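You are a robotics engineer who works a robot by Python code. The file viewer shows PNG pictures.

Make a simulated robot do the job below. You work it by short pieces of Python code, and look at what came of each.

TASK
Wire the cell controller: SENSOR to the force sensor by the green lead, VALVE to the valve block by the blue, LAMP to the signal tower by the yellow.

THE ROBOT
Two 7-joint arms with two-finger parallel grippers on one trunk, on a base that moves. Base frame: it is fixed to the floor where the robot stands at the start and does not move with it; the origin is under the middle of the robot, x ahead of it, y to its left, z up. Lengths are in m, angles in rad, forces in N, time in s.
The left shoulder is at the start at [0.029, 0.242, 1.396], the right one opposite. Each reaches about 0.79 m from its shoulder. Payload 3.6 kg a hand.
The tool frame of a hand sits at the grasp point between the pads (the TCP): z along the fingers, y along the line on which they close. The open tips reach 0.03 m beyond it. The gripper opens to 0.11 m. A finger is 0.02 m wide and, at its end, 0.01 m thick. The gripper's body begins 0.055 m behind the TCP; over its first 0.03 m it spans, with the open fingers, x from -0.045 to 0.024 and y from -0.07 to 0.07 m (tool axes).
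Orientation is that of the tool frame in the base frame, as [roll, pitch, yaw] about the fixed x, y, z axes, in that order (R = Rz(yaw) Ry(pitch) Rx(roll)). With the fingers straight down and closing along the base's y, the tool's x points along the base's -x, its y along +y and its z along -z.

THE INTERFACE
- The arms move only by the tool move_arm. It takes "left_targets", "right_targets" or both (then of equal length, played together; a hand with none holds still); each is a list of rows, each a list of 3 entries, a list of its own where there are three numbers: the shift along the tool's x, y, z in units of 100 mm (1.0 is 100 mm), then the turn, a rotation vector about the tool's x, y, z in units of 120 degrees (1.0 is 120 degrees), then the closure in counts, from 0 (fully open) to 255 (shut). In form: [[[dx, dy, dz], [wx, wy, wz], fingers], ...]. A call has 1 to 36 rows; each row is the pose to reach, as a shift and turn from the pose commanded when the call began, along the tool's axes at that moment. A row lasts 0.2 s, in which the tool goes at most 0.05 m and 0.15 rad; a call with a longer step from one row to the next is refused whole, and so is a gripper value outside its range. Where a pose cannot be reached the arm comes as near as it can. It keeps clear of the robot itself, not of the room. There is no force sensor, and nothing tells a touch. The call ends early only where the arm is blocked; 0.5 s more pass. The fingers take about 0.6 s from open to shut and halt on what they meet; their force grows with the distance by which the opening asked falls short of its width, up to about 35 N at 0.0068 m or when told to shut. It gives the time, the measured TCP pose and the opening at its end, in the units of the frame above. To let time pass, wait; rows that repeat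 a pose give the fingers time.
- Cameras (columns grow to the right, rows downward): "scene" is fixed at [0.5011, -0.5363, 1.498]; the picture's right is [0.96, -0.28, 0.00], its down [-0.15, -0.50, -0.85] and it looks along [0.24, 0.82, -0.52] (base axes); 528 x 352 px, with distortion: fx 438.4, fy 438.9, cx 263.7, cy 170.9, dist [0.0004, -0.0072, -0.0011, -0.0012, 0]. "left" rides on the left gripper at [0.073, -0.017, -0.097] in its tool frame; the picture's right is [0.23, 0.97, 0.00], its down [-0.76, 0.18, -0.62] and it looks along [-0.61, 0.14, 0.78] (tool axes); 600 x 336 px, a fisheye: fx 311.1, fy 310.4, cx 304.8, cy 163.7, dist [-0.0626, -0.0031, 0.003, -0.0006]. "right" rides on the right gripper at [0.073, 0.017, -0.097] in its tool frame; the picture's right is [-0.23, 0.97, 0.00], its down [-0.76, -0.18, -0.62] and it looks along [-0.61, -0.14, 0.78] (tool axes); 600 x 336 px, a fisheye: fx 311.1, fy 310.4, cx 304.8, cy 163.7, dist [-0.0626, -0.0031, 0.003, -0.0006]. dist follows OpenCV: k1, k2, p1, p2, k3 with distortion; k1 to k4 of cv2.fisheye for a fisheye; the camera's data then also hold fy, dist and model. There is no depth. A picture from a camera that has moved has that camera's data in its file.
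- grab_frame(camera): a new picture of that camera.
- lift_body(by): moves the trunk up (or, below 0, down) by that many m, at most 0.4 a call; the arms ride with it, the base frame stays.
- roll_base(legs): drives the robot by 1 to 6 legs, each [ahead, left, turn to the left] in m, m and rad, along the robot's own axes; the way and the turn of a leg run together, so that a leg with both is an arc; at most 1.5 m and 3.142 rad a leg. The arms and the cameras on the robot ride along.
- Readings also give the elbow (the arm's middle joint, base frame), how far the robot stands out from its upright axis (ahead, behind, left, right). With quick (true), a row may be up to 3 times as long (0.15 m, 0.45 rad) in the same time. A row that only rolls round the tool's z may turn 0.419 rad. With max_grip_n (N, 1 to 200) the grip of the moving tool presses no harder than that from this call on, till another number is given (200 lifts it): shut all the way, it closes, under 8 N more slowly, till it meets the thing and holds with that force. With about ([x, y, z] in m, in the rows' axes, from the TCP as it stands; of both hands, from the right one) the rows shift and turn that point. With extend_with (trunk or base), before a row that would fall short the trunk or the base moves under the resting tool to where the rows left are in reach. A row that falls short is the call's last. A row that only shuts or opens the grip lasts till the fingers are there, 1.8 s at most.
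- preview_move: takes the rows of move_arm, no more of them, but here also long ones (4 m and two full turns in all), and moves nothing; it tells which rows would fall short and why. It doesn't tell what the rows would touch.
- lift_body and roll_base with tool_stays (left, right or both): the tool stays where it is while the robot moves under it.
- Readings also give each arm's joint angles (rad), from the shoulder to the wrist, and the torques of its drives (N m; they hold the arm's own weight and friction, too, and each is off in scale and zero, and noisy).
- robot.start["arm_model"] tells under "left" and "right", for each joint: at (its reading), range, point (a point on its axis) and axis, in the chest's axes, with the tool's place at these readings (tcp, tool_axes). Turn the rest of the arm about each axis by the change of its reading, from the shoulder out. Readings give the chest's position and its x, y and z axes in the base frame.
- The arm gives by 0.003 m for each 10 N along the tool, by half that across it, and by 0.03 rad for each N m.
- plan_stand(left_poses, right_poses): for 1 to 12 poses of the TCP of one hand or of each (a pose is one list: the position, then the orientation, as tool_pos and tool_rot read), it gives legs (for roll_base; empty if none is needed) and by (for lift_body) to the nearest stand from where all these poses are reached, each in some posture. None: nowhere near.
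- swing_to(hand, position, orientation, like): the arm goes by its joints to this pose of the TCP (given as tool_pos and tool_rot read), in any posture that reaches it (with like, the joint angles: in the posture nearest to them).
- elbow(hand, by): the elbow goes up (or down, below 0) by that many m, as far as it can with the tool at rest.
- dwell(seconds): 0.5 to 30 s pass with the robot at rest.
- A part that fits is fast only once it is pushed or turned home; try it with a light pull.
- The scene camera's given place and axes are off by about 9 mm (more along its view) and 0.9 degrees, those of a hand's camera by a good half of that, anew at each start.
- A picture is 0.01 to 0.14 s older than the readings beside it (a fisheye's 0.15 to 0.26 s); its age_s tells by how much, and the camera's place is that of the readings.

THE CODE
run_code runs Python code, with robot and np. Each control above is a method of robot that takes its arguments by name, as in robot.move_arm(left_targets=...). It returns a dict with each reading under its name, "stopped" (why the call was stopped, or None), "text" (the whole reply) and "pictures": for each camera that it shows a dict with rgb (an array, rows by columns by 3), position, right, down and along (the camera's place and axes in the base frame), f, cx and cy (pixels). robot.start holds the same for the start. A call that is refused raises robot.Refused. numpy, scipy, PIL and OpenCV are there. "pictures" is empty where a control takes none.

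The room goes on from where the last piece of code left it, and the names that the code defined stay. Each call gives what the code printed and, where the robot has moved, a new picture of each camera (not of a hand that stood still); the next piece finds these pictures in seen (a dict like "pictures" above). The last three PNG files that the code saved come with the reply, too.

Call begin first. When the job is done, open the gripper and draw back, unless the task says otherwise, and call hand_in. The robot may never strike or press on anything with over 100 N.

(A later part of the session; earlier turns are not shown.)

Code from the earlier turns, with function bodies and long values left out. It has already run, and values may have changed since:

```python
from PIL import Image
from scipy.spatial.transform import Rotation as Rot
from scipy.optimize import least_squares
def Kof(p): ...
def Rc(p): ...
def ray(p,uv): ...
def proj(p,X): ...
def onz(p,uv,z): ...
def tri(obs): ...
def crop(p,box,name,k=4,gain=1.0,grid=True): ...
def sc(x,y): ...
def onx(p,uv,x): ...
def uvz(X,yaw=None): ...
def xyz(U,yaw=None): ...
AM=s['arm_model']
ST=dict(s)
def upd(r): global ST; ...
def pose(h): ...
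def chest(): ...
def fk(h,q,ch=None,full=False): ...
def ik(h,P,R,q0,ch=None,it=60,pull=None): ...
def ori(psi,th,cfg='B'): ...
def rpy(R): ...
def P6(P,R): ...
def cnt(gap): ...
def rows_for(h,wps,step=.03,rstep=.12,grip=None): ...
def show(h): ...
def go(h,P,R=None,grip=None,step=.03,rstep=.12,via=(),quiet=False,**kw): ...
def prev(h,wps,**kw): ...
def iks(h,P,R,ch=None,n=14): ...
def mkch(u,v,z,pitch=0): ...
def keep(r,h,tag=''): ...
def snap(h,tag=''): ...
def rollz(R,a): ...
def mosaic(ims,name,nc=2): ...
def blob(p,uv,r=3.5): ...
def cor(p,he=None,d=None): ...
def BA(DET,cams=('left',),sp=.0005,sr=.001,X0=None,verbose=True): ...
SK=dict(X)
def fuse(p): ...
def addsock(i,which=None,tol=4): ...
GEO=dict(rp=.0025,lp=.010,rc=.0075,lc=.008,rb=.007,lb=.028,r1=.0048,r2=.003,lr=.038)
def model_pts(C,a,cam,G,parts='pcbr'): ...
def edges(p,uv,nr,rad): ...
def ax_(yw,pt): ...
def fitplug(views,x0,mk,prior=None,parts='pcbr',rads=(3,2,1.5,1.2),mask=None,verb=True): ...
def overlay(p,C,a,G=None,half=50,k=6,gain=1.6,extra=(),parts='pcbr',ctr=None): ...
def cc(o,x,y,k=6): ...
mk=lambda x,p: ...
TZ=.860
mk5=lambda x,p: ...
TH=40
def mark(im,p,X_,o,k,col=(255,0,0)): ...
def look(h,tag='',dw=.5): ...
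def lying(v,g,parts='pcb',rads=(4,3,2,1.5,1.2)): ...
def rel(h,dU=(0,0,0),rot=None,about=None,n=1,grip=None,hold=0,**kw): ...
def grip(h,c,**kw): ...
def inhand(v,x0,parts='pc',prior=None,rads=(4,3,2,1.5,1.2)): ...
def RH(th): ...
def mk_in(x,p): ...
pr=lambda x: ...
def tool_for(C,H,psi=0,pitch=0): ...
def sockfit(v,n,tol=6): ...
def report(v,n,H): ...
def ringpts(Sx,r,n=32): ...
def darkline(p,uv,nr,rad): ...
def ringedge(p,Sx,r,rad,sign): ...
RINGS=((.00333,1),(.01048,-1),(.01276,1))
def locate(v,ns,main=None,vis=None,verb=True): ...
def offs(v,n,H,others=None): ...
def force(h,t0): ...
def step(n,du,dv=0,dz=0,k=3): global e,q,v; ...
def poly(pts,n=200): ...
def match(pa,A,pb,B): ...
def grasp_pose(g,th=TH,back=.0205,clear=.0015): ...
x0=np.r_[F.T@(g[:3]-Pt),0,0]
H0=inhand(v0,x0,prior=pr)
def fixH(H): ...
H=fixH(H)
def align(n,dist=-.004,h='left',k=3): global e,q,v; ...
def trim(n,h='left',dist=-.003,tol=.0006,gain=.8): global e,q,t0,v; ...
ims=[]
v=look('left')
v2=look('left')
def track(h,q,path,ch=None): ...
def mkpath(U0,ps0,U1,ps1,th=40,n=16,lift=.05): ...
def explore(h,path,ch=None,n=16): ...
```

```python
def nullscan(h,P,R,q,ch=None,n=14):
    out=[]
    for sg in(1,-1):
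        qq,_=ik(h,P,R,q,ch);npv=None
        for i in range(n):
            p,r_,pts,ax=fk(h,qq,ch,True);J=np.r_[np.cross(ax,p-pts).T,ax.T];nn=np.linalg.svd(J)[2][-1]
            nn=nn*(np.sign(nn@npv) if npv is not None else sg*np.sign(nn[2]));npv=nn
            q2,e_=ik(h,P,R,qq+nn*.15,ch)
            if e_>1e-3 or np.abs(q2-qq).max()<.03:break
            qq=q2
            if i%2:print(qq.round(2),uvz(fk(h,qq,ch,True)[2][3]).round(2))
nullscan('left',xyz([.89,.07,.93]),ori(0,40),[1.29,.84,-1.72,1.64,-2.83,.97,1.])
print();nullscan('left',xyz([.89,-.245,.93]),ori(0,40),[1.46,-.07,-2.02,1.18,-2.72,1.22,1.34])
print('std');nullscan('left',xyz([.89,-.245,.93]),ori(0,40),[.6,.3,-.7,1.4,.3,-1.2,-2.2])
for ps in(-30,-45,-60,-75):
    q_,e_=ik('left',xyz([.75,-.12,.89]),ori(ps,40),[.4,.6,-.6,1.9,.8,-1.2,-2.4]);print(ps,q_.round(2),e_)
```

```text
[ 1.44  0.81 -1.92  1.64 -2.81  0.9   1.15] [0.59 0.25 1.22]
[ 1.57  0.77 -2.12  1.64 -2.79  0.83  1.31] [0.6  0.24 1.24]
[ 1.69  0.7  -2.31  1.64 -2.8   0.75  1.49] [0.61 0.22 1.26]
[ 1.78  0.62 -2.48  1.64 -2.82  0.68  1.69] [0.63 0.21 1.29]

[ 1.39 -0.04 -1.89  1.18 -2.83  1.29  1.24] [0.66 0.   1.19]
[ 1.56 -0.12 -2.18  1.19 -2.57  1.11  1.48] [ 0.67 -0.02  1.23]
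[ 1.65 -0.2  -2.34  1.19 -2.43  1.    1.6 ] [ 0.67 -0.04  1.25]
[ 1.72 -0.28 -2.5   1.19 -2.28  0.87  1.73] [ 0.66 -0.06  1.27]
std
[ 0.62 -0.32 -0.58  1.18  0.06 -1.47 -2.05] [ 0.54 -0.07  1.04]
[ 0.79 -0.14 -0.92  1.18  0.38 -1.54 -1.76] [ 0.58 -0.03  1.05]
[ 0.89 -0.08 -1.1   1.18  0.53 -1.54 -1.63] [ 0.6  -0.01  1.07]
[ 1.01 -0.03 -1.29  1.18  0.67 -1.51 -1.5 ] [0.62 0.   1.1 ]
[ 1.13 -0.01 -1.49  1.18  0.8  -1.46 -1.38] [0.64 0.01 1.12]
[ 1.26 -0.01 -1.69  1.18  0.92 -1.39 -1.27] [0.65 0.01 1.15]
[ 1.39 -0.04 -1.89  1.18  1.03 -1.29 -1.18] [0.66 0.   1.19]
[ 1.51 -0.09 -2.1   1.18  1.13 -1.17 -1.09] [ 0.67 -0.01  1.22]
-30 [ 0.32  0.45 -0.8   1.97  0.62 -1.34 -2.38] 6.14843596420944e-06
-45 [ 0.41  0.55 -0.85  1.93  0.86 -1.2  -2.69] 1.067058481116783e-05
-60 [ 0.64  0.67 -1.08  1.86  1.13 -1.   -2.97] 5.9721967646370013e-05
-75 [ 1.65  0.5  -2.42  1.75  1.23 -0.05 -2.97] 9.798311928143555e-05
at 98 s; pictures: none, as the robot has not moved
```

```python
r=go('left',xyz([.74,-.02,1.07]),ori(-15,40))
Pt_,Rt_=xyz([.66,-.05,1.02]),ori(-112,40)
qt,e_=ik('left',Pt_,Rt_,[.9,.9,-1.3,2.0,-2.0,1.4,-1.6]);print(qt.round(2),e_)
def simswing(h,qt):
    q0=np.array(ST[h+'_joint angles'])
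    for t in np.linspace(0,1,9):
        p,R,pts,ax=fk(h,q0+(qt-q0)*t,None,True);print(round(t,2),'tcp',uvz(p).round(2),'cam',uvz(p+R@[.073,0,-.097]).round(2),'wrist',uvz(pts[5]).round(2),'elb',uvz(pts[3]).round(2))
simswing('left',qt)
```

```text
left uvz [ 0.7401 -0.0204  1.069 ] gap 0.0343 q [0.651, 0.791, -0.696, 2.419, 1.23, -1.934, -1.721] elbow [0.5039 0.2485 1.0911]
   err mm [ 0.1 -0.4 -1. ] rot deg [-0.28  0.1  -0.37]
[ 0.98  0.99 -1.13  2.05 -1.77  1.48 -1.52] 1.0783745810884981e-06
0.0 tcp [ 0.74 -0.02  1.07] cam [ 0.73 -0.02  1.19] wrist [0.62 0.01 1.22] elb [0.5  0.25 1.09]
0.12 tcp [ 0.79 -0.04  1.11] cam [ 0.75 -0.01  1.22] wrist [0.63 0.01 1.21] elb [0.51 0.25 1.1 ]
0.25 tcp [ 0.81 -0.06  1.16] cam [ 0.75 -0.01  1.25] wrist [0.64 0.02 1.2 ] elb [0.51 0.26 1.11]
0.38 tcp [ 0.81 -0.09  1.21] cam [ 0.74 -0.02  1.28] wrist [0.66 0.02 1.2 ] elb [0.51 0.26 1.12]
0.5 tcp [ 0.78 -0.12  1.23] cam [ 0.71 -0.03  1.28] wrist [0.67 0.03 1.19] elb [0.52 0.27 1.13]
0.62 tcp [ 0.74 -0.14  1.22] cam [ 0.69 -0.05  1.27] wrist [0.68 0.03 1.18] elb [0.52 0.27 1.14]
0.75 tcp [ 0.7  -0.15  1.16] cam [ 0.67 -0.06  1.24] wrist [0.69 0.04 1.18] elb [0.52 0.27 1.15]
0.88 tcp [ 0.67 -0.12  1.08] cam [ 0.66 -0.06  1.19] wrist [0.7  0.05 1.17] elb [0.52 0.28 1.16]
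1.0 tcp [ 0.66 -0.05  1.02] cam [ 0.66 -0.04  1.14] wrist [0.71 0.06 1.17] elb [0.52 0.28 1.17]
at 99 s; pictures: scene, left
```

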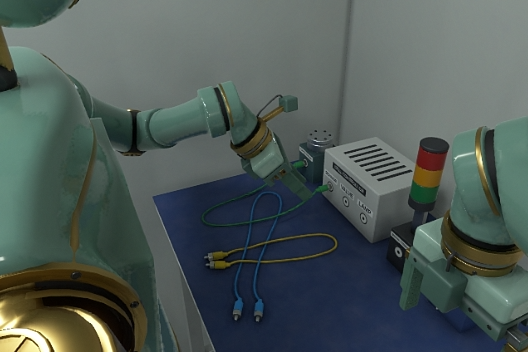

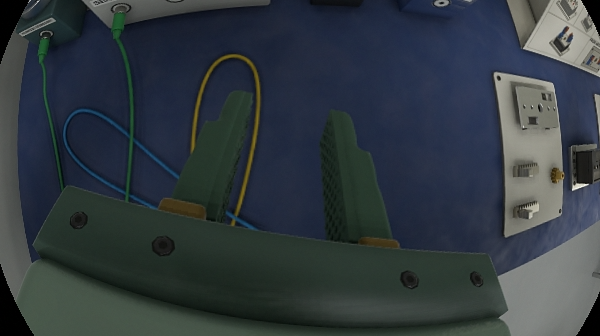

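```python
r=go('right',xyz([.68,-.58,1.10]))
r=upd(robot.swing_to(hand='left',position=Pt_.tolist(),orientation=rpy(Rt_).tolist(),like=qt.tolist()))
show('left')
v=look('left');crop(v,(0,0,600,336),'a.png',2,1.5);
```

```text
right uvz [ 0.681  -0.579   1.1033] gap 0.1101 q [1.918, 1.435, -1.799, 2.161, -2.143, 1.925, 0.096] elbow [ 0.448  -0.7527  1.2873]
   err mm [1.  1.  3.3] rot deg None
left uvz [ 0.6615 -0.0504  1.02  ] gap 0.0343 q [0.997, 0.99, -1.148, 2.053, -1.758, 1.47, -1.51] elbow [0.5183 0.2857 1.1657]
at 106 s; pictures: scene, right, left, a.png
```

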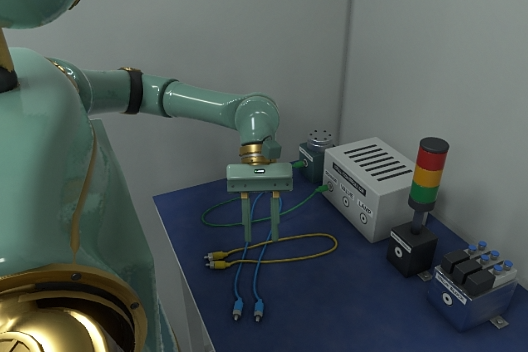

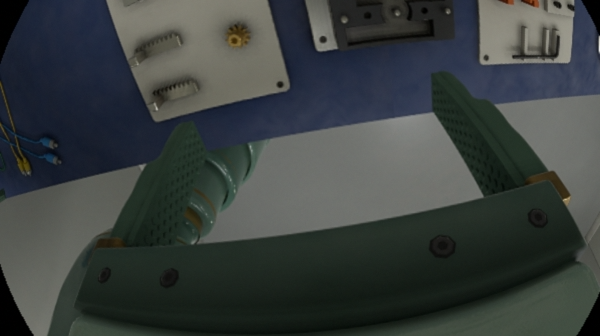

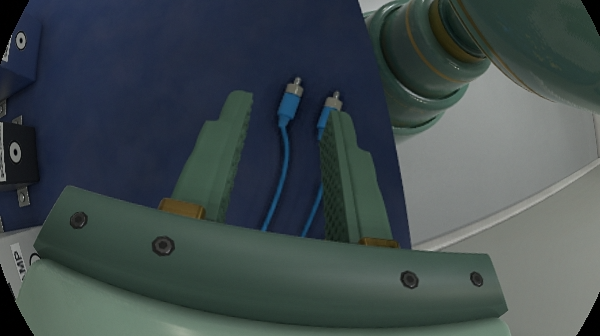

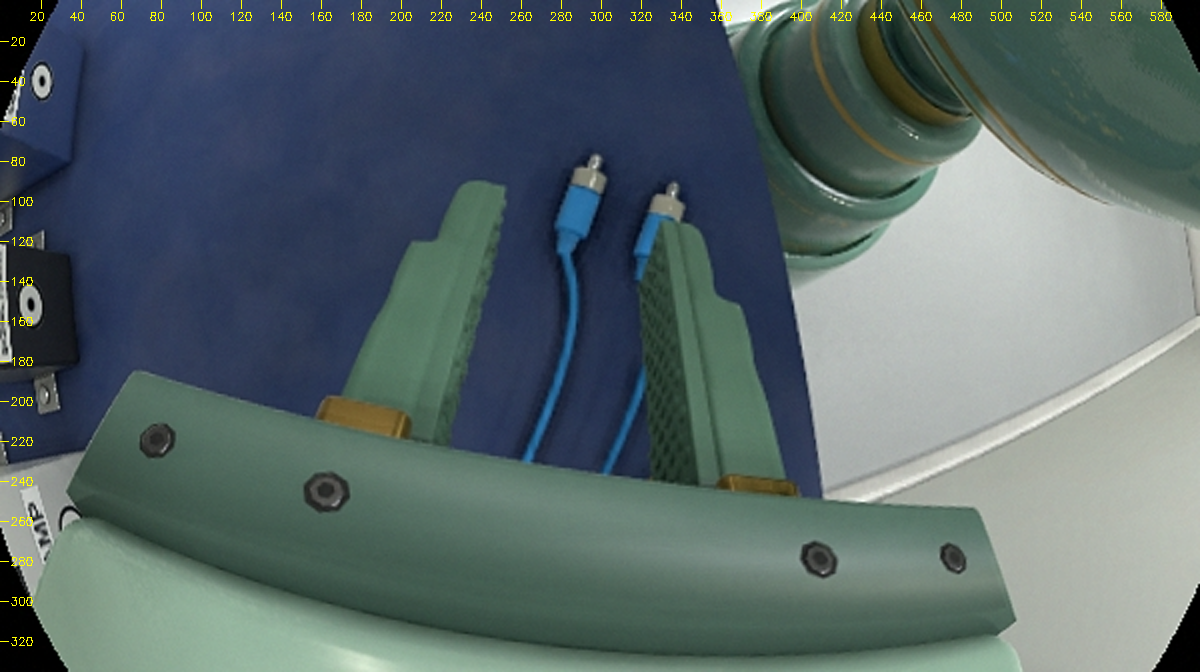

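```python
def guess(v,tip,tail):
    a_=onz(v,tip,TZ+.0072);b_=onz(v,tail,TZ+.0072);d=a_-b_;L=np.linalg.norm(d);d/=L;print('len',L)
    c=a_-d*GEO['lp'];return np.array([*c,np.arctan2(d[1],d[0]),0])
B2=lying(v,guess(v,(298.5,76),(282,126)))
P,R=grasp_pose(B2)
r=go('left',P+[0,0,.035],R,grip=cnt(.032))
v=look('left');B2=lying(v,B2);P,R=grasp_pose(B2)
Image.fromarray(overlay(v,B2[:3],ax_(B2[3],0),half=70,k=5)).save('a.png')
Pe,Re=tool_for(SK['VALVE']+xyz([.008,0,0]),H)
def prevlong(h,wps):
    print(robot.preview_move(**{h+'_targets':rows_for(h,wps,.045,.14)})['text'])
prevlong('left',[(P,R),(P+[0,0,.06],R),(Pe-xyz([.07,0,-.01]),Re),(Pe,Re)])
```

```text
len 0.049309606237568915
fit med res px 0.16962145609274615 sd [0.0001 0.0001 0.0064]
plug [ 0.6236 -0.1136  0.8672] -119.71091782077904
left uvz [ 0.6382 -0.0847  0.924 ] gap 0.0315 q [0.881, 0.834, -1.29, 1.911, -1.868, 1.374, -1.648] elbow [0.5335 0.2495 1.1212]
   err mm [-2.8  0.6 -1.9] rot deg [-0.23  0.17 -0.45]
fit med res px 0.1842645560671269 sd [0.0001 0.0001 0.0048]
plug [ 0.6228 -0.1128  0.8672] -119.74673246321589
left hand would fall short: row 16, 17, 18, 19 (row 16: joint 5 at its end (1 is at the shoulder); short by 0.004 m and 0.035 rad; another posture of the arm reaches the last pose; with extend_with the robot looks for a place from which the rows are in reach)
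at 108 s; pictures: scene, left, a.png
```

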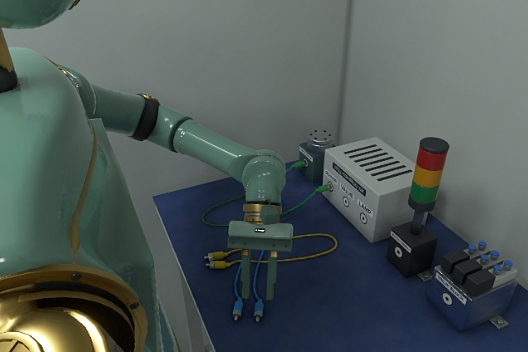

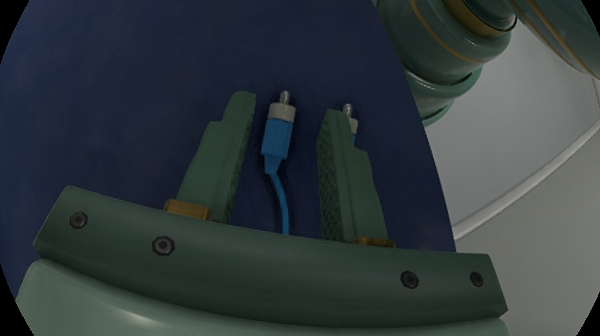

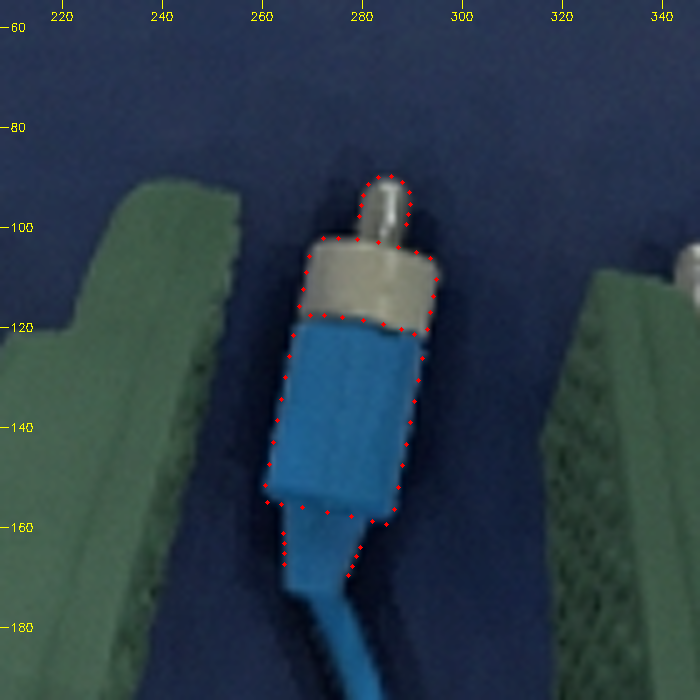

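```python
def bestmargin(h,P,R,q,ch,n=24):
    rg=np.array(AM[h]['range']);best=(-1,None)
    q,e_=ik(h,P,R,q,ch)
    if e_>1e-3:return best
    for sg in(1,-1):
        qq=q.copy();npv=None
        for i in range(n):
            m=np.min(np.minimum(qq-rg[:,0],rg[:,1]-qq))
            if m>best[0]:best=(m,qq.round(2))
            p,r_,pts,ax=fk(h,qq,ch,True);J=np.r_[np.cross(ax,p-pts).T,ax.T];nn=np.linalg.svd(J)[2][-1]
            nn=nn*(np.sign(nn@npv) if npv is not None else sg);npv=nn
            q2,e_=ik(h,P,R,qq+nn*.15,ch,15)
            if e_>1e-3 or np.abs(q2-qq).max()<.03:break
            qq=q2
    return best
cp,cR=chest();print(uvz(cp))
for dU in[(0,-.08,0),(0,-.15,0),(0,-.15,-.06),(0,-.22,0),(.04,-.15,0),(-.03,-.15,-.05)]:
    ch=(cp+xyz(dU),cR);print(dU)
    print('   pick ',bestmargin('left',P,R,ST['left_joint angles'],ch))
    for n in('VALVE','VB'):
        Pe,Re=tool_for(SK[n],H);print('   ',n,bestmargin('left',Pe,Re,[1.5,.8,-2.,1.6,-2.7,.9,1.2],ch))
```

```text
[ 0.3484 -0.208   1.2767]
(0, -0.08, 0)
   pick  (np.float64(0.7138092686109399), array([ 0.82,  0.98, -1.29,  1.8 , -1.76,  1.36, -1.93]))
    VALVE (np.float64(0.18845405021937056), array([ 1.35,  0.97, -1.81,  1.56, -2.67,  0.71,  0.96]))
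    VB (np.float64(0.20085626315543736), array([ 1.65,  0.07, -2.29,  1.42, -2.66,  1.03,  1.63]))
(0, -0.15, 0)
   pick  (np.float64(0.7931149816792982), array([ 0.97,  1.12, -1.49,  1.72, -1.56,  1.33, -2.16]))
    VALVE (np.float64(0.4458024277637138), array([ 1.32,  1.06, -1.77,  1.44, -2.42,  0.55,  0.71]))
    VB (np.float64(0.12956530831151403), array([ 1.71,  0.23, -2.37,  1.55, -2.73,  0.94,  1.72]))
(0, -0.15, -0.06)
   pick  (np.float64(0.6547687080977096), array([ 1.07,  1.21, -1.45,  1.86, -1.57,  1.43, -2.09]))
    VALVE (np.float64(0.5508811831410076), array([ 1.61,  1.11, -1.99,  1.56, -2.31,  0.61,  0.69]))
    VB (np.float64(0.2234724651645532), array([ 1.83,  0.3 , -2.3 ,  1.67, -2.64,  1.01,  1.58]))
(0, -0.22, 0)
   pick  (np.float64(0.5887287939995645), array([ 0.9 ,  1.2 , -1.39,  1.59, -1.55,  1.48, -2.41]))
    VALVE (np.float64(0.8709677651135896), array([ 1.27,  1.1 , -1.69,  1.25, -1.97,  0.44,  0.24]))
    VB (np.float64(0.060942450055264885), array([ 1.78,  0.36, -2.49,  1.62, -2.8 ,  0.81,  1.83]))
(0.04, -0.15, 0)
   pick  (np.float64(0.6528408444711231), array([ 0.91,  1.21, -1.48,  1.86, -1.58,  1.25, -2.1 ]))
    VALVE (np.float64(0.29662260913424987), array([ 1.04,  1.17, -1.43,  1.61, -2.57,  0.66,  0.67]))
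    VB (np.float64(0.04090877569539142), array([ 1.81,  0.16, -2.52,  1.72, -2.81,  0.98,  1.97]))
(-0.03, -0.15, -0.05)
   pick  (np.float64(0.791856324086994), array([ 1.1 ,  1.12, -1.47,  1.72, -1.56,  1.47, -2.15]))
    VALVE (np.float64(0.6528620393827489), array([ 1.52,  1.02, -1.89,  1.4 , -2.21,  0.59,  0.57]))
    VB (np.float64(0.27376508755155715), array([ 1.78,  0.26, -2.29,  1.51, -2.56,  0.93,  1.52]))
at 108 s; pictures: none, as the robot has not moved
```

```python
rel('left',[0,0,.10],n=4);rel('right',[0,0,.05],n=2)
r=upd(robot.roll_base(legs=[[-.02,-.15,0]]))
r=upd(robot.lift_body(by=-.05))
print(uvz(chest()[0]),ST['robot x, y, heading']);show('left');show('right')
r=go('left',P+[0,0,.035],R)
v=look('left');
uvp=proj(v,B2[:3]);print(uvp)
B2=lying(v,B2);P,R=grasp_pose(B2)
Image.fromarray(overlay(v,B2[:3],ax_(B2[3],0),half=70,k=5)).save('a.png')
Pe,Re=tool_for(SK['VALVE']+xyz([.008,0,0]),H)
prevlong('left',[(P,R),(P+[0,0,.06],R),(Pe-xyz([.07,0,-.01]),Re),(Pe,Re)])
```

```text
[ 0.3436 -0.3546  1.2269] [0.3547, -0.3051, 0.17]
left uvz [ 0.622  -0.2315  0.9763] gap 0.0315 q [1.065, 0.916, -1.204, 2.142, -1.799, 1.497, -1.482] elbow [0.5337 0.1212 1.1108]
right uvz [ 0.6645 -0.7274  1.1013] gap 0.1101 q [1.48, 1.442, -1.119, 2.178, -2.255, 2.246, -0.065] elbow [ 0.4399 -0.9025  1.2264]
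left uvz [ 0.6402 -0.0831  0.9226] gap 0.0315 q [0.97, 1.206, -1.222, 1.89, -1.646, 1.559, -2.075] elbow [0.4653 0.1729 1.1444]
   err mm [-0.   1.5 -3.3] rot deg [-0.02 -0.07 -0.35]
[286.1272 102.2628]
fit med res px 0.1939874487480142 sd [0.0001 0.0001 0.0052]
plug [ 0.6234 -0.1123  0.8672] -119.78008852195683
every row is in reach
at 115 s; pictures: scene, right, a.png
```

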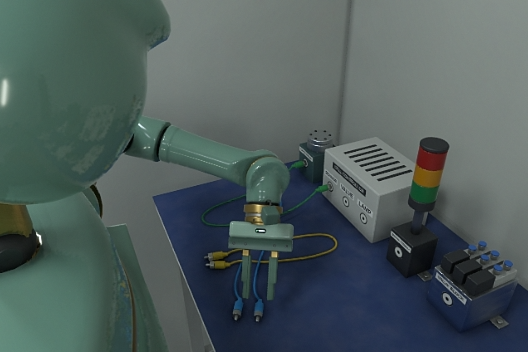

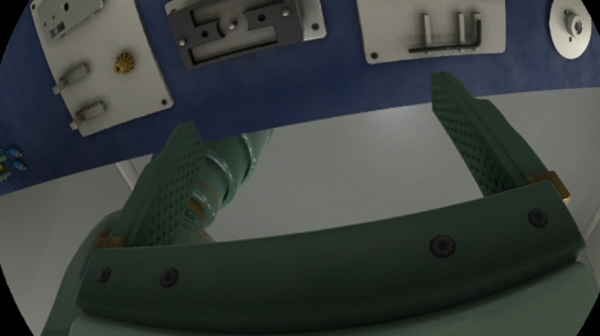

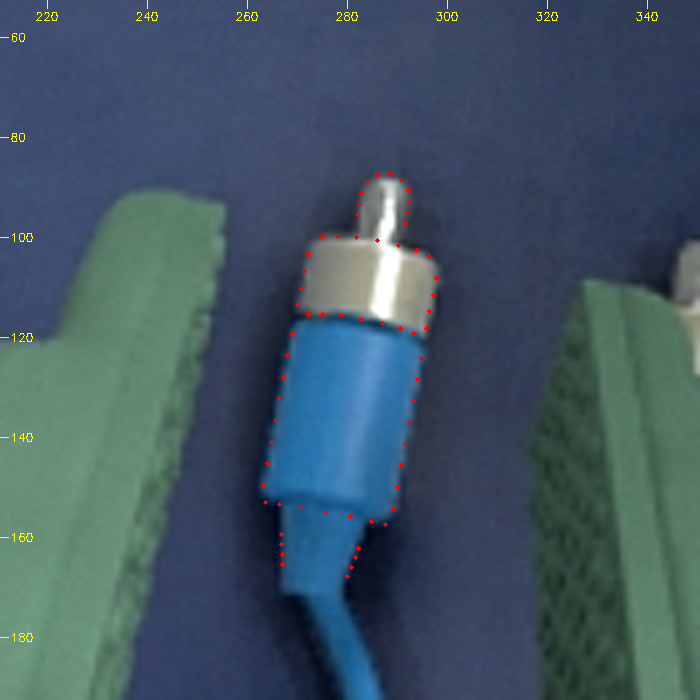

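```python
def pick(g,parts='pcb'):
    global x0,H0,v
    P,R=grasp_pose(g);p=pose('left')[0]
    r=go('left',P+[0,0,.005],R,via=[(np.r_[P[:2],p[2]],R)],step=.01)
    v=look('left');g=lying(v,g,parts);P,R=grasp_pose(g);d=uvz(P-pose('left')[0]);print('to go',d*1000)
    im1=overlay(v,g[:3],ax_(g[3],0),half=60,k=5)
    assert np.linalg.norm(d)<.012
    rel('left',d)
    v=look('left');d=uvz(P-pose('left')[0]);print('left over',d*1000)
    if abs(d[2])>.001: rel('left',[0,0,d[2]*.7])
    grip('left',255)
    v=look('left');show('left')
    Pt,Rt=v['tool'];F=Rt@RH(TH);x0=np.r_[F.T@(g[:3]-Pt),0,0];up=F.T@[0,0,1];x0[4]=-up[0];print(x0,up)
    H0=inhand(v,x0,prior=pr);print(H0)
    mosaic([im1,overlay(v,*mk_in(H0,v),half=60,k=5)],'a.png')
    return g
B2=pick(B2)
```

```text
left uvz [ 0.6403 -0.0867  0.8979] gap 0.0315 q [0.929, 1.176, -1.237, 1.852, -1.656, 1.504, -2.082] elbow [0.4659 0.1659 1.1338]
   err mm [-0.5 -2.7  2. ] rot deg [-0.02  0.08  0.08]
fit med res px 0.27720957939104734 sd [0.0001 0.0001 0.0053]
plug [ 0.6232 -0.1135  0.8672] -119.69923520657457
to go [ 0.399   0.9942 -6.4749]
left over [-0.4465 -0.4052 -0.9709]
gap 0.0137
left uvz [ 0.64   -0.0843  0.8914] gap 0.0137 q [0.92, 1.171, -1.241, 1.836, -1.656, 1.497, -2.093] elbow [0.4667 0.1657 1.1306]
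[ 0.0337 -0.0003 -0.0242  0.      0.0005] [-0.0005  0.      1.    ]
fit med res px 0.1820627467885667 sd [0.0003 0.0001 0.0008 0.0094 0.017 ]
[ 0.0332 -0.0012 -0.0245  0.0058 -0.0466]
at 119 s; pictures: scene, left, a.png
```

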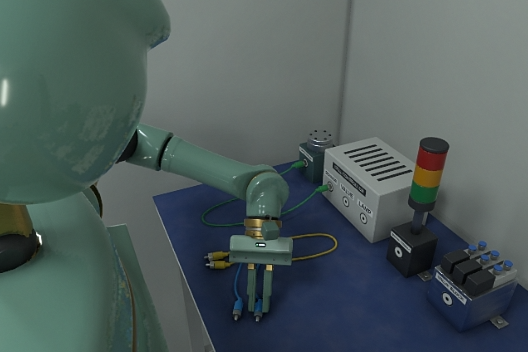

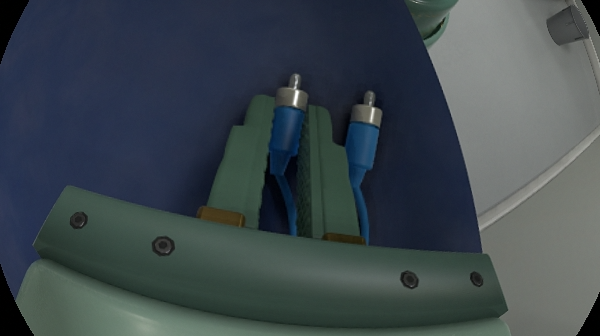

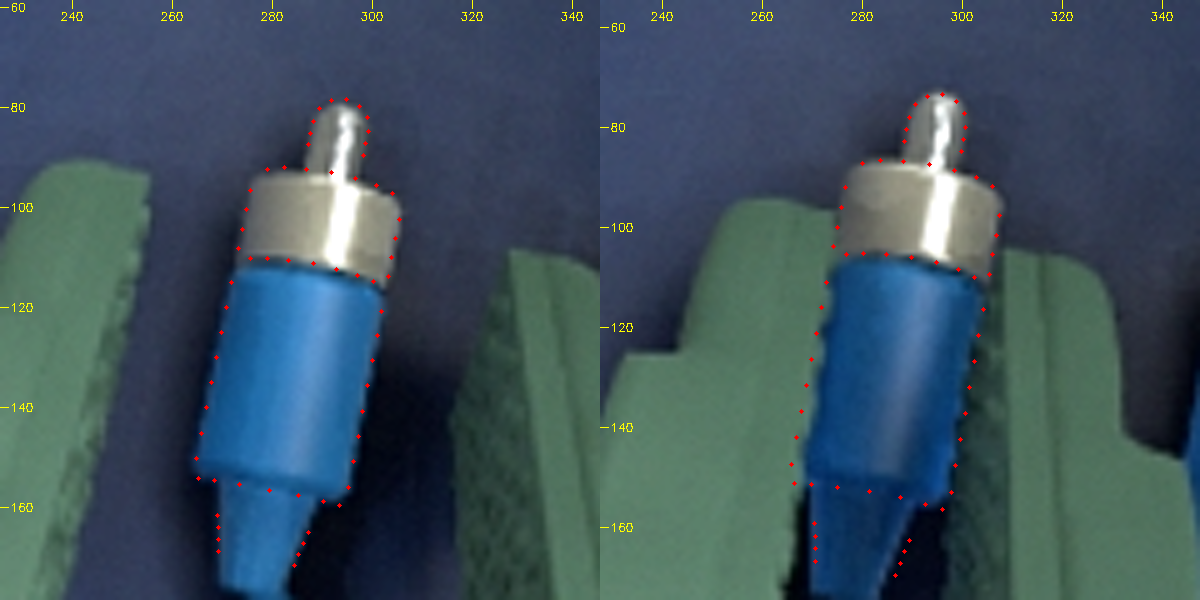

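```python
pr=lambda x:np.r_[(x[2]-x0[2])/.0004,(x[4]-x0[4])/.004,x[3]/.008]
x0[2]=-.0239
H=inhand(v,x0,prior=pr);print(H)
def carry(wps,step=.02,rstep=.09):
    W=[tool_for(xyz(U),H,ps) for U,ps in wps]
    return go('left',*W[-1],via=W[:-1],step=step,rstep=rstep)
c=uvz(B2[:3])
r=carry([([c[0],c[1],.905],-119),([.73,-.115,.92],-75),([.81,-.06,.92],-42)])
sv=snap('scene');v=look('left');
crop(sv,(190,150,400,340),'a.png',5,1.4);
```

```text
fit med res px 0.22022848061072758 sd [0.0003 0.0001 0.0011 0.0067 0.0056]
[ 0.0332 -0.0012 -0.0243  0.0012 -0.0016]
left uvz [ 0.788  -0.037   0.9435] gap 0.0137 q [0.848, 1.255, -1.026, 1.901, -1.946, 0.833, -0.45] elbow [0.4456 0.1757 1.1466]
   err mm [ 1.9 -0.1 -0.7] rot deg [ 0.07  0.07 -0.2 ]
at 124 s; pictures: scene, left, a.png
```

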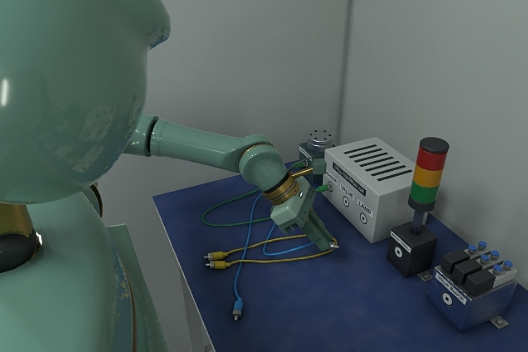

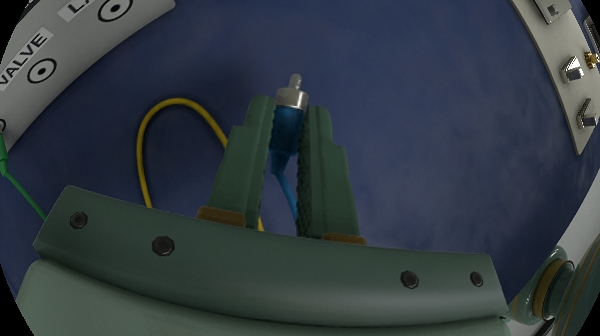

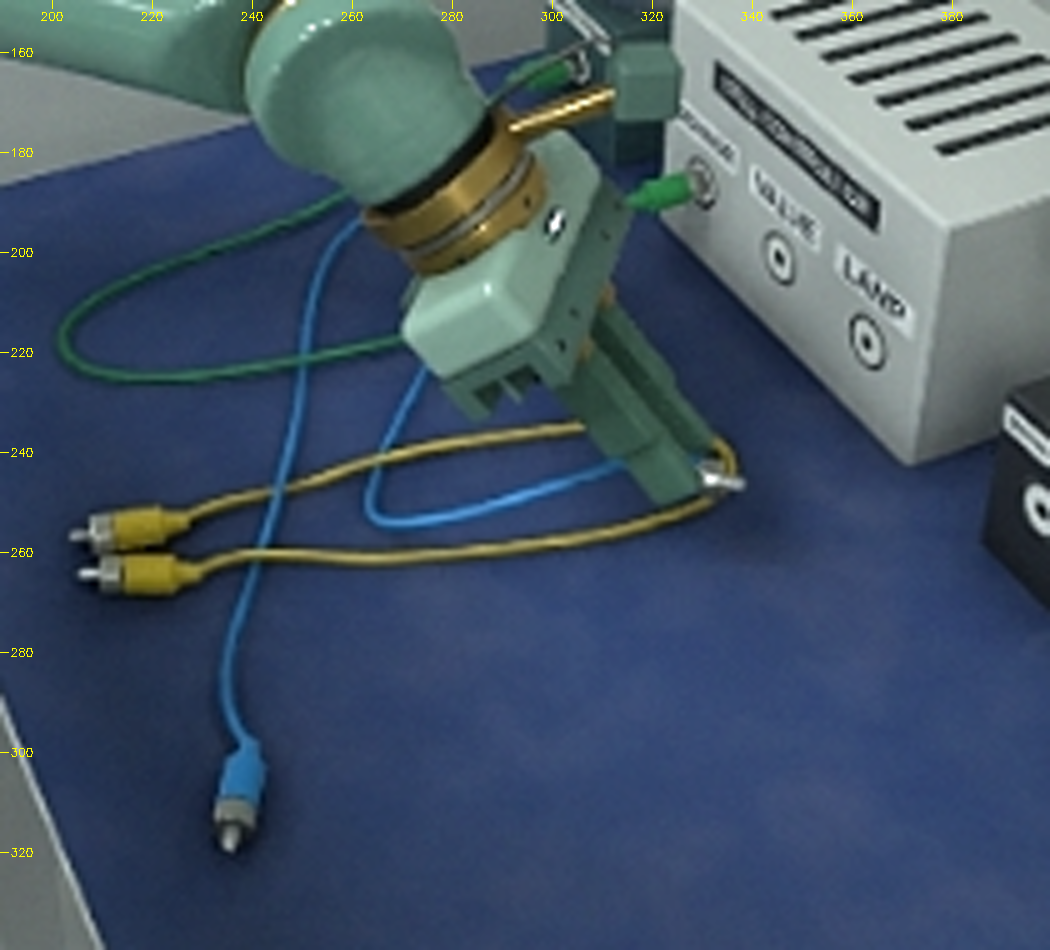

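```python
t_=uvz(SK['VALVE'])
r=carry([([.865,.01,.92],-18),([t_[0]-.032,t_[1],.905],0)],step=.015,rstep=.07)
v=look('left');H=inhand(v,H,prior=pr);print(H)
e,q=offs(v,'VALVE',H)
align('VALVE',-.006)
ok=trim('VALVE');print(ok);show('left')
Image.fromarray(overlay(q,*mk_in(H,q),half=60,k=6,extra=[SK['VALVE']],ctr=(295,80))).save('a.png')
```

```text
left uvz [0.8573 0.0735 0.9299] gap 0.0137 q [0.855, 1.161, -0.979, 1.682, -2.525, 0.935, 0.372] elbow [0.4641 0.1654 1.1263]
   err mm [-2.8  1.6  0.7] rot deg [-0.17 -0.22  0.46]
fit med res px 0.19193767251747956 sd [0.0002 0.0001 0.0005 0.0099 0.0041]
[ 0.0332 -0.0013 -0.0241 -0.0063 -0.0004]
locate ['VALVE', 'LAMP', 'TW'] d mm [-0.19  0.12 -0.21] deg [ 0.01 -0.04  0.04] sd [0.2  0.12 0.13] res 0.09
tip - socket mm [-25.26   0.92   0.2 ] axis [ 1.     -0.0016  0.0022]
locate ['SENSOR', 'VALVE', 'LAMP'] d mm [-0.08  0.32  0.3 ] deg [ 0.04 -0.04 -0.04] sd [0.19 0.13 0.12] res 0.11
tip - socket mm [-5.6  -0.35  0.62] axis [ 1.     -0.0013  0.0024]
locate ['FS', 'VALVE', 'LAMP'] d mm [-0.59  0.39  1.05] deg [ 0.02 -0.07  0.02] sd [0.25 0.12 0.13] res 0.1
tip - socket mm [-3.33 -1.1  -0.74] axis [ 1.     -0.0018  0.0033]
locate ['VALVE', 'LAMP', 'TW'] d mm [-0.39 -0.08 -0.33] deg [ 0.05 -0.05 -0.  ] sd [0.21 0.13 0.12] res 0.1
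tip - socket mm [-3.48  0.42 -0.17] axis [ 1.     -0.0011  0.003 ]
True
left uvz [0.8791 0.0724 0.9292] gap 0.0137 q [0.901, 1.093, -0.984, 1.587, -2.503, 0.949, 0.304] elbow [0.4822 0.1562 1.1208]
at 131 s; pictures: scene, left, a.png
```

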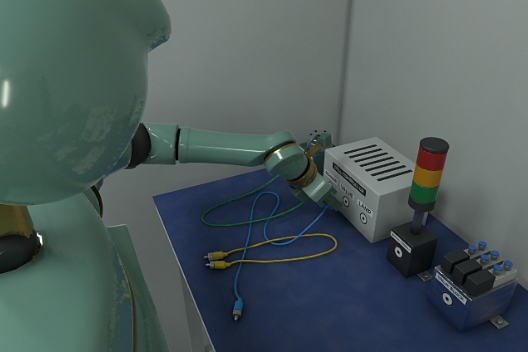

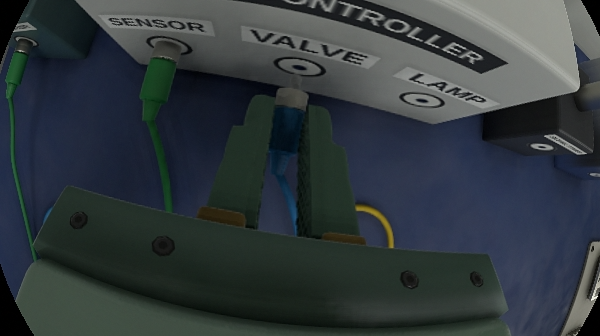

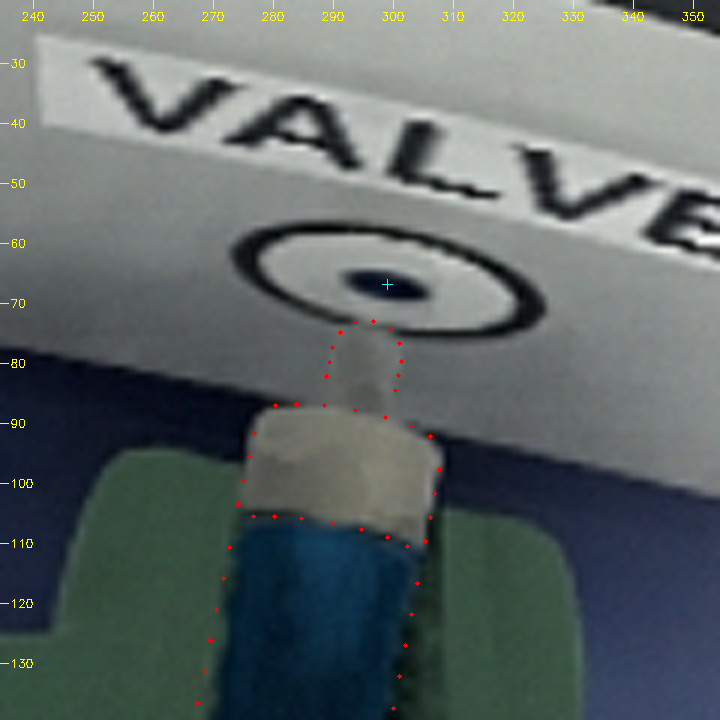

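```python
def insert(n):
    global ims
    ims=[]
    step(n,.004-e[0],-e[1]*.6,-e[2]*.6,k=5)
    if e[0]<.0012 or np.abs(e[1:]).max()>.0015:
        print('NOT ENTERED');mosaic(ims,'a.png',1);return False
    step(n,.006,k=4)
    if e[0]<.004: print('STUCK');mosaic(ims,'a.png',2);return False
    step(n,.004);step(n,.002)
    mosaic(ims,'a.png',2);return True
insert('VALVE')
```

```text
locate ['FS', 'SENSOR', 'LAMP'] d mm [-0.78  0.52 -0.16] deg [ 0.06 -0.05  0.02] sd [0.21 0.14 0.13] res 0.11
tip - socket mm [ 2.87 -0.03 -0.06] axis [ 1.     -0.0036 -0.0015]
force (array([2.7, 1.1, 0.5]), array([ 1.15,  0.32,  0.65, -0.39, -0.52, -0.28,  0.04])) gap 0.0137
locate ['SENSOR', 'VALVE', 'LAMP'] d mm [-1.86 -0.54 -1.52] deg [-0.05  0.04  0.06] sd [0.23 0.26 0.34] res 0.27
tip - socket mm [ 2.74 -1.24 -2.07] axis [ 1.     -0.0028 -0.0095]
force (array([9.7, 1.3, 0.5]), array([ 3.31, -0.56,  1.95, -0.64, -1.09, -0.86,  0.04])) gap 0.0137
STUCK
at 135 s; pictures: scene, left, a.png
```

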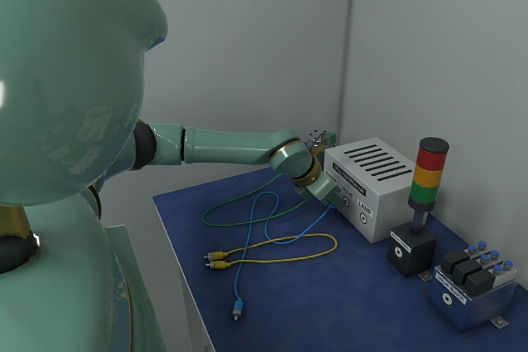

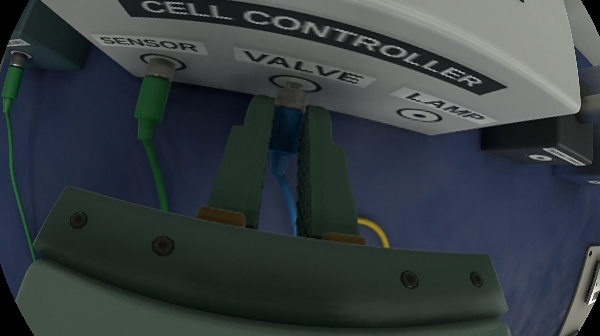

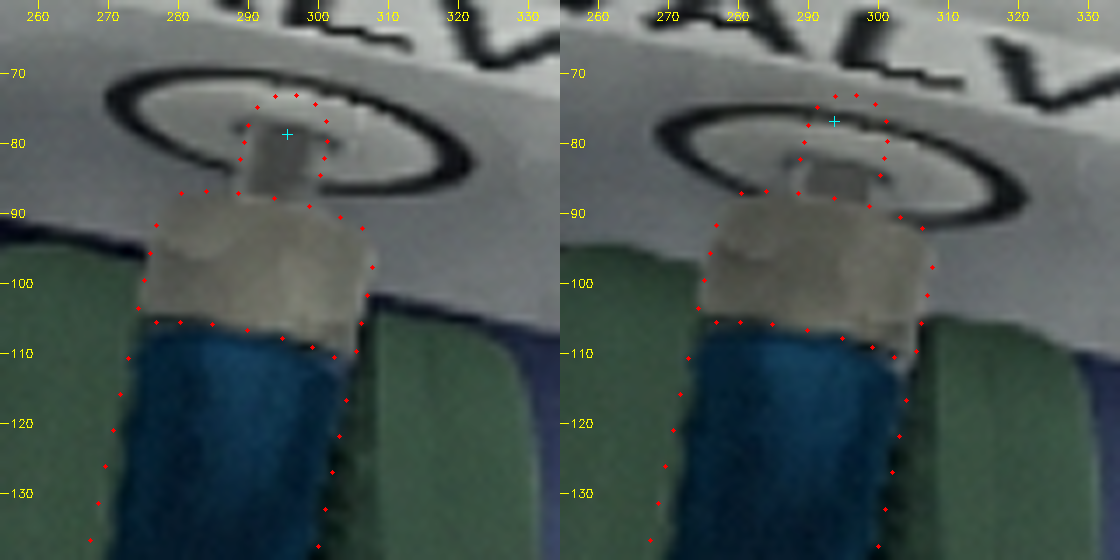

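```python
OCC={'FS','SENSOR','VALVE'}
def locate(v,ns,main=None,vis=None,verb=True):
    def mod(d):
        q=cor(v,np.zeros(6),d);Q=Rot.from_rotvec(d[3:]).as_matrix();P,R=v['tool']
        q['tool']=(q['position']+Q@(P-v['position']),Q@R);return q
    inn=lambda uv:8<uv[0]<592 and 8<uv[1]<328
    ns=[n for n in ns if inn(proj(v,SK[n]))]
    bl=[]
    for n in ns:
        if n in OCC:continue
        c,uv,ar=sockfit(v,n,5);dist=np.linalg.norm(SK[n]-v['position']);cs=abs(uvz(SK[n]-v['position'])[0])/dist
        ex=np.pi*(.00333*311/dist)**2*cs
        if .5*ex<ar<1.8*ex+3 and np.linalg.norm(c-uv)<6:bl.append((n,c))
    pri=lambda d:d/np.r_[[.001]*3,[.0012]*3]
    best=None
    for st in([0,0,0],[.001,0,0],[-.001,0,0]):
        d=np.r_[xyz(st),0,0,0]
        if bl and st[0]==0:d=least_squares(lambda d:np.r_[np.concatenate([(proj(mod(d),SK[n])-c)/.3 for n,c in bl]),pri(d)],d,x_scale=1e-3,loss='soft_l1').x
        for rad in(2.2,1.5,1.0):
            q=mod(d);T=[]
            for n in ns:
                dist=np.linalg.norm(SK[n]-q['position'])
                for r0,sg in RINGS:
                    if (dist>.26 and r0>.004) or (n in OCC and r0<.004):continue
                    tg,nr,ok=ringedge(q,SK[n],r0,rad,sg)
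                    if ok.sum()>5:T.append((ringpts(SK[n],r0)[0][ok],tg[ok],nr[ok],1 if n==(main or n) else .5))
            f=lambda d:np.r_[np.concatenate([((proj(mod(d),P)-tg)*nr).sum(1)*w/.35 for P,tg,nr,w in T]),pri(d)]
            so=least_squares(f,d,x_scale=1e-3,loss='cauchy');d=so.x
        sc_=(np.abs(so.fun[:-6])<.7).sum()
        if best is None or sc_>best[0]:best=(sc_,d,so)
    sc_,d,so=best
    if verb:print('locate',[n for n,c in bl],'d mm',(uvz(d[:3])*1000).round(2),'inl',sc_,'res',round(np.median(np.abs(so.fun))*.35,2))
    return mod(d)
e,q=offs(v,'VALVE',H)
ims=[];step('VALVE',.004);step('VALVE',.002)
mosaic(ims,'a.png',2)
```

```text
locate ['LAMP'] d mm [0.03 0.65 0.23] inl 259 res 0.09
tip - socket mm [ 5.48 -0.04 -0.05] axis [ 1.     -0.0048 -0.0035]
locate ['LAMP'] d mm [-0.7   0.97  0.01] inl 236 res 0.11
tip - socket mm [ 9.83 -0.14 -0.13] axis [ 0.9999 -0.0038 -0.0102]
force (array([11.2,  1.5,  1.4]), array([ 4.3 , -0.59,  2.66, -0.64, -1.23, -0.99,  0.02])) gap 0.0137
locate ['LAMP'] d mm [-0.39  0.49  0.17] inl 233 res 0.11
tip - socket mm [ 9.89 -0.13 -0.16] axis [ 0.9999 -0.0024 -0.0134]
force (array([14.9,  1.6,  3. ]), array([ 6.38, -0.9 ,  3.86, -0.53, -1.56, -1.5 ,  0.  ])) gap 0.0137
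at 137 s; pictures: scene, left, a.png
```

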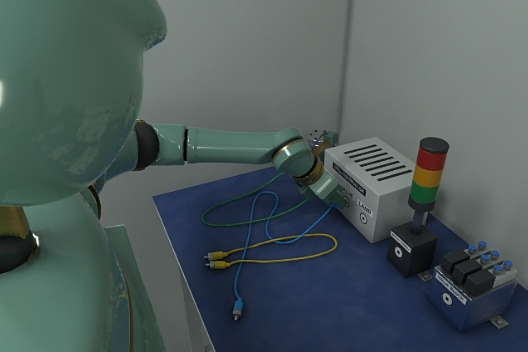

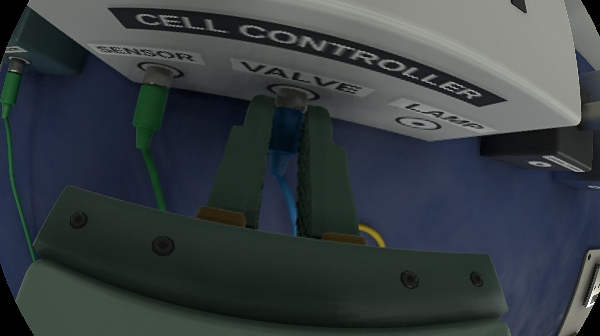

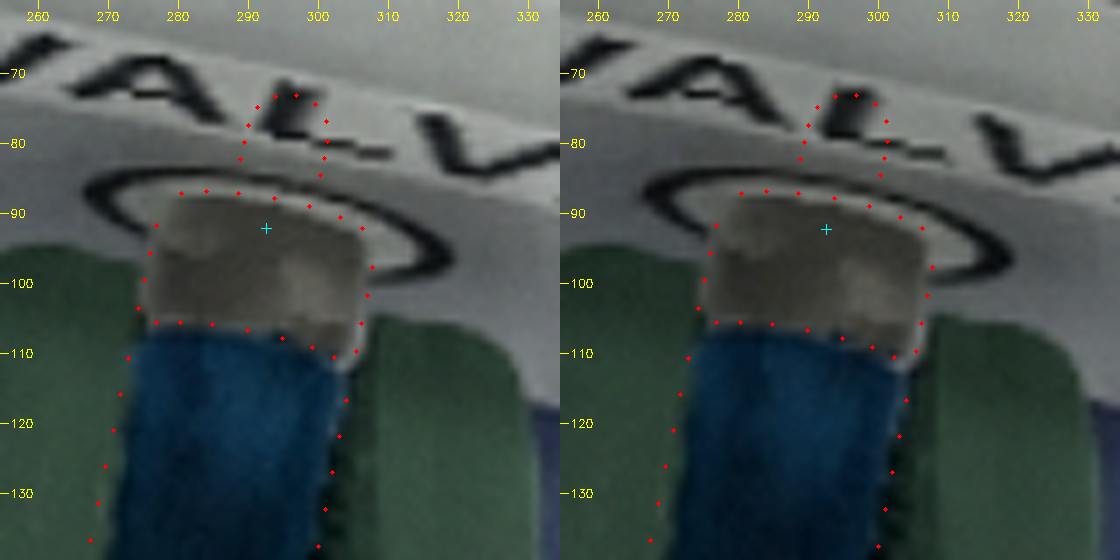

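```python
def finish(n):
    global ims
    ims=[]
    step(n,-.006);step(n,-.0025)
    rel('left',[.002,0,0])
    grip('left',cnt(.032))
    rel('left',[-.02,0,.05],n=4)
    v=look('left');crop(v,(150,20,450,260),'a.png',3,1.8)
finish('VALVE')
wps=[(xyz([.80,0,1.0]),ori(-35,40)),(xyz([.63,-.05,.98]),ori(-118,40))]
prevlong('left',wps)
r=go('left',*wps[-1],via=wps[:-1])
v=look('left');crop(v,(100,0,500,336),'b.png',3,1.5)
crop(snap('scene'),(190,150,400,340),'c.png',5,1.4);
```

```text
locate ['LAMP'] d mm [-0.77  0.54 -0.14] inl 241 res 0.11
tip - socket mm [ 9.9  -0.14 -0.04] axis [ 1.     -0.001  -0.0014]
force (array([ 5.7, -0.7, -0.1]), array([ 1.92, -1.24,  0.81,  0.04, -0.12, -0.36, -0.02])) gap 0.0137
locate ['LAMP'] d mm [-0.53  0.61  0.05] inl 239 res 0.1
tip - socket mm [ 9.88 -0.16 -0.03] axis [ 1.     -0.0011  0.0023]
force (array([-2.4, -0.8,  0.7]), array([-0.17, -0.05, -0.47,  0.39,  0.44,  0.23, -0.02])) gap 0.0137
gap 0.0316
every row is in reach
left uvz [ 0.6305 -0.0505  0.979 ] gap 0.0316 q [0.96, 1.356, -1.089, 1.969, -1.593, 1.665, -2.114] elbow [0.4305 0.189  1.1733]
   err mm [ 0.5 -0.5 -1. ] rot deg [ 0.08 -0.48 -0.14]
at 148 s; pictures: scene, left, a.png, b.png, c.png
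```

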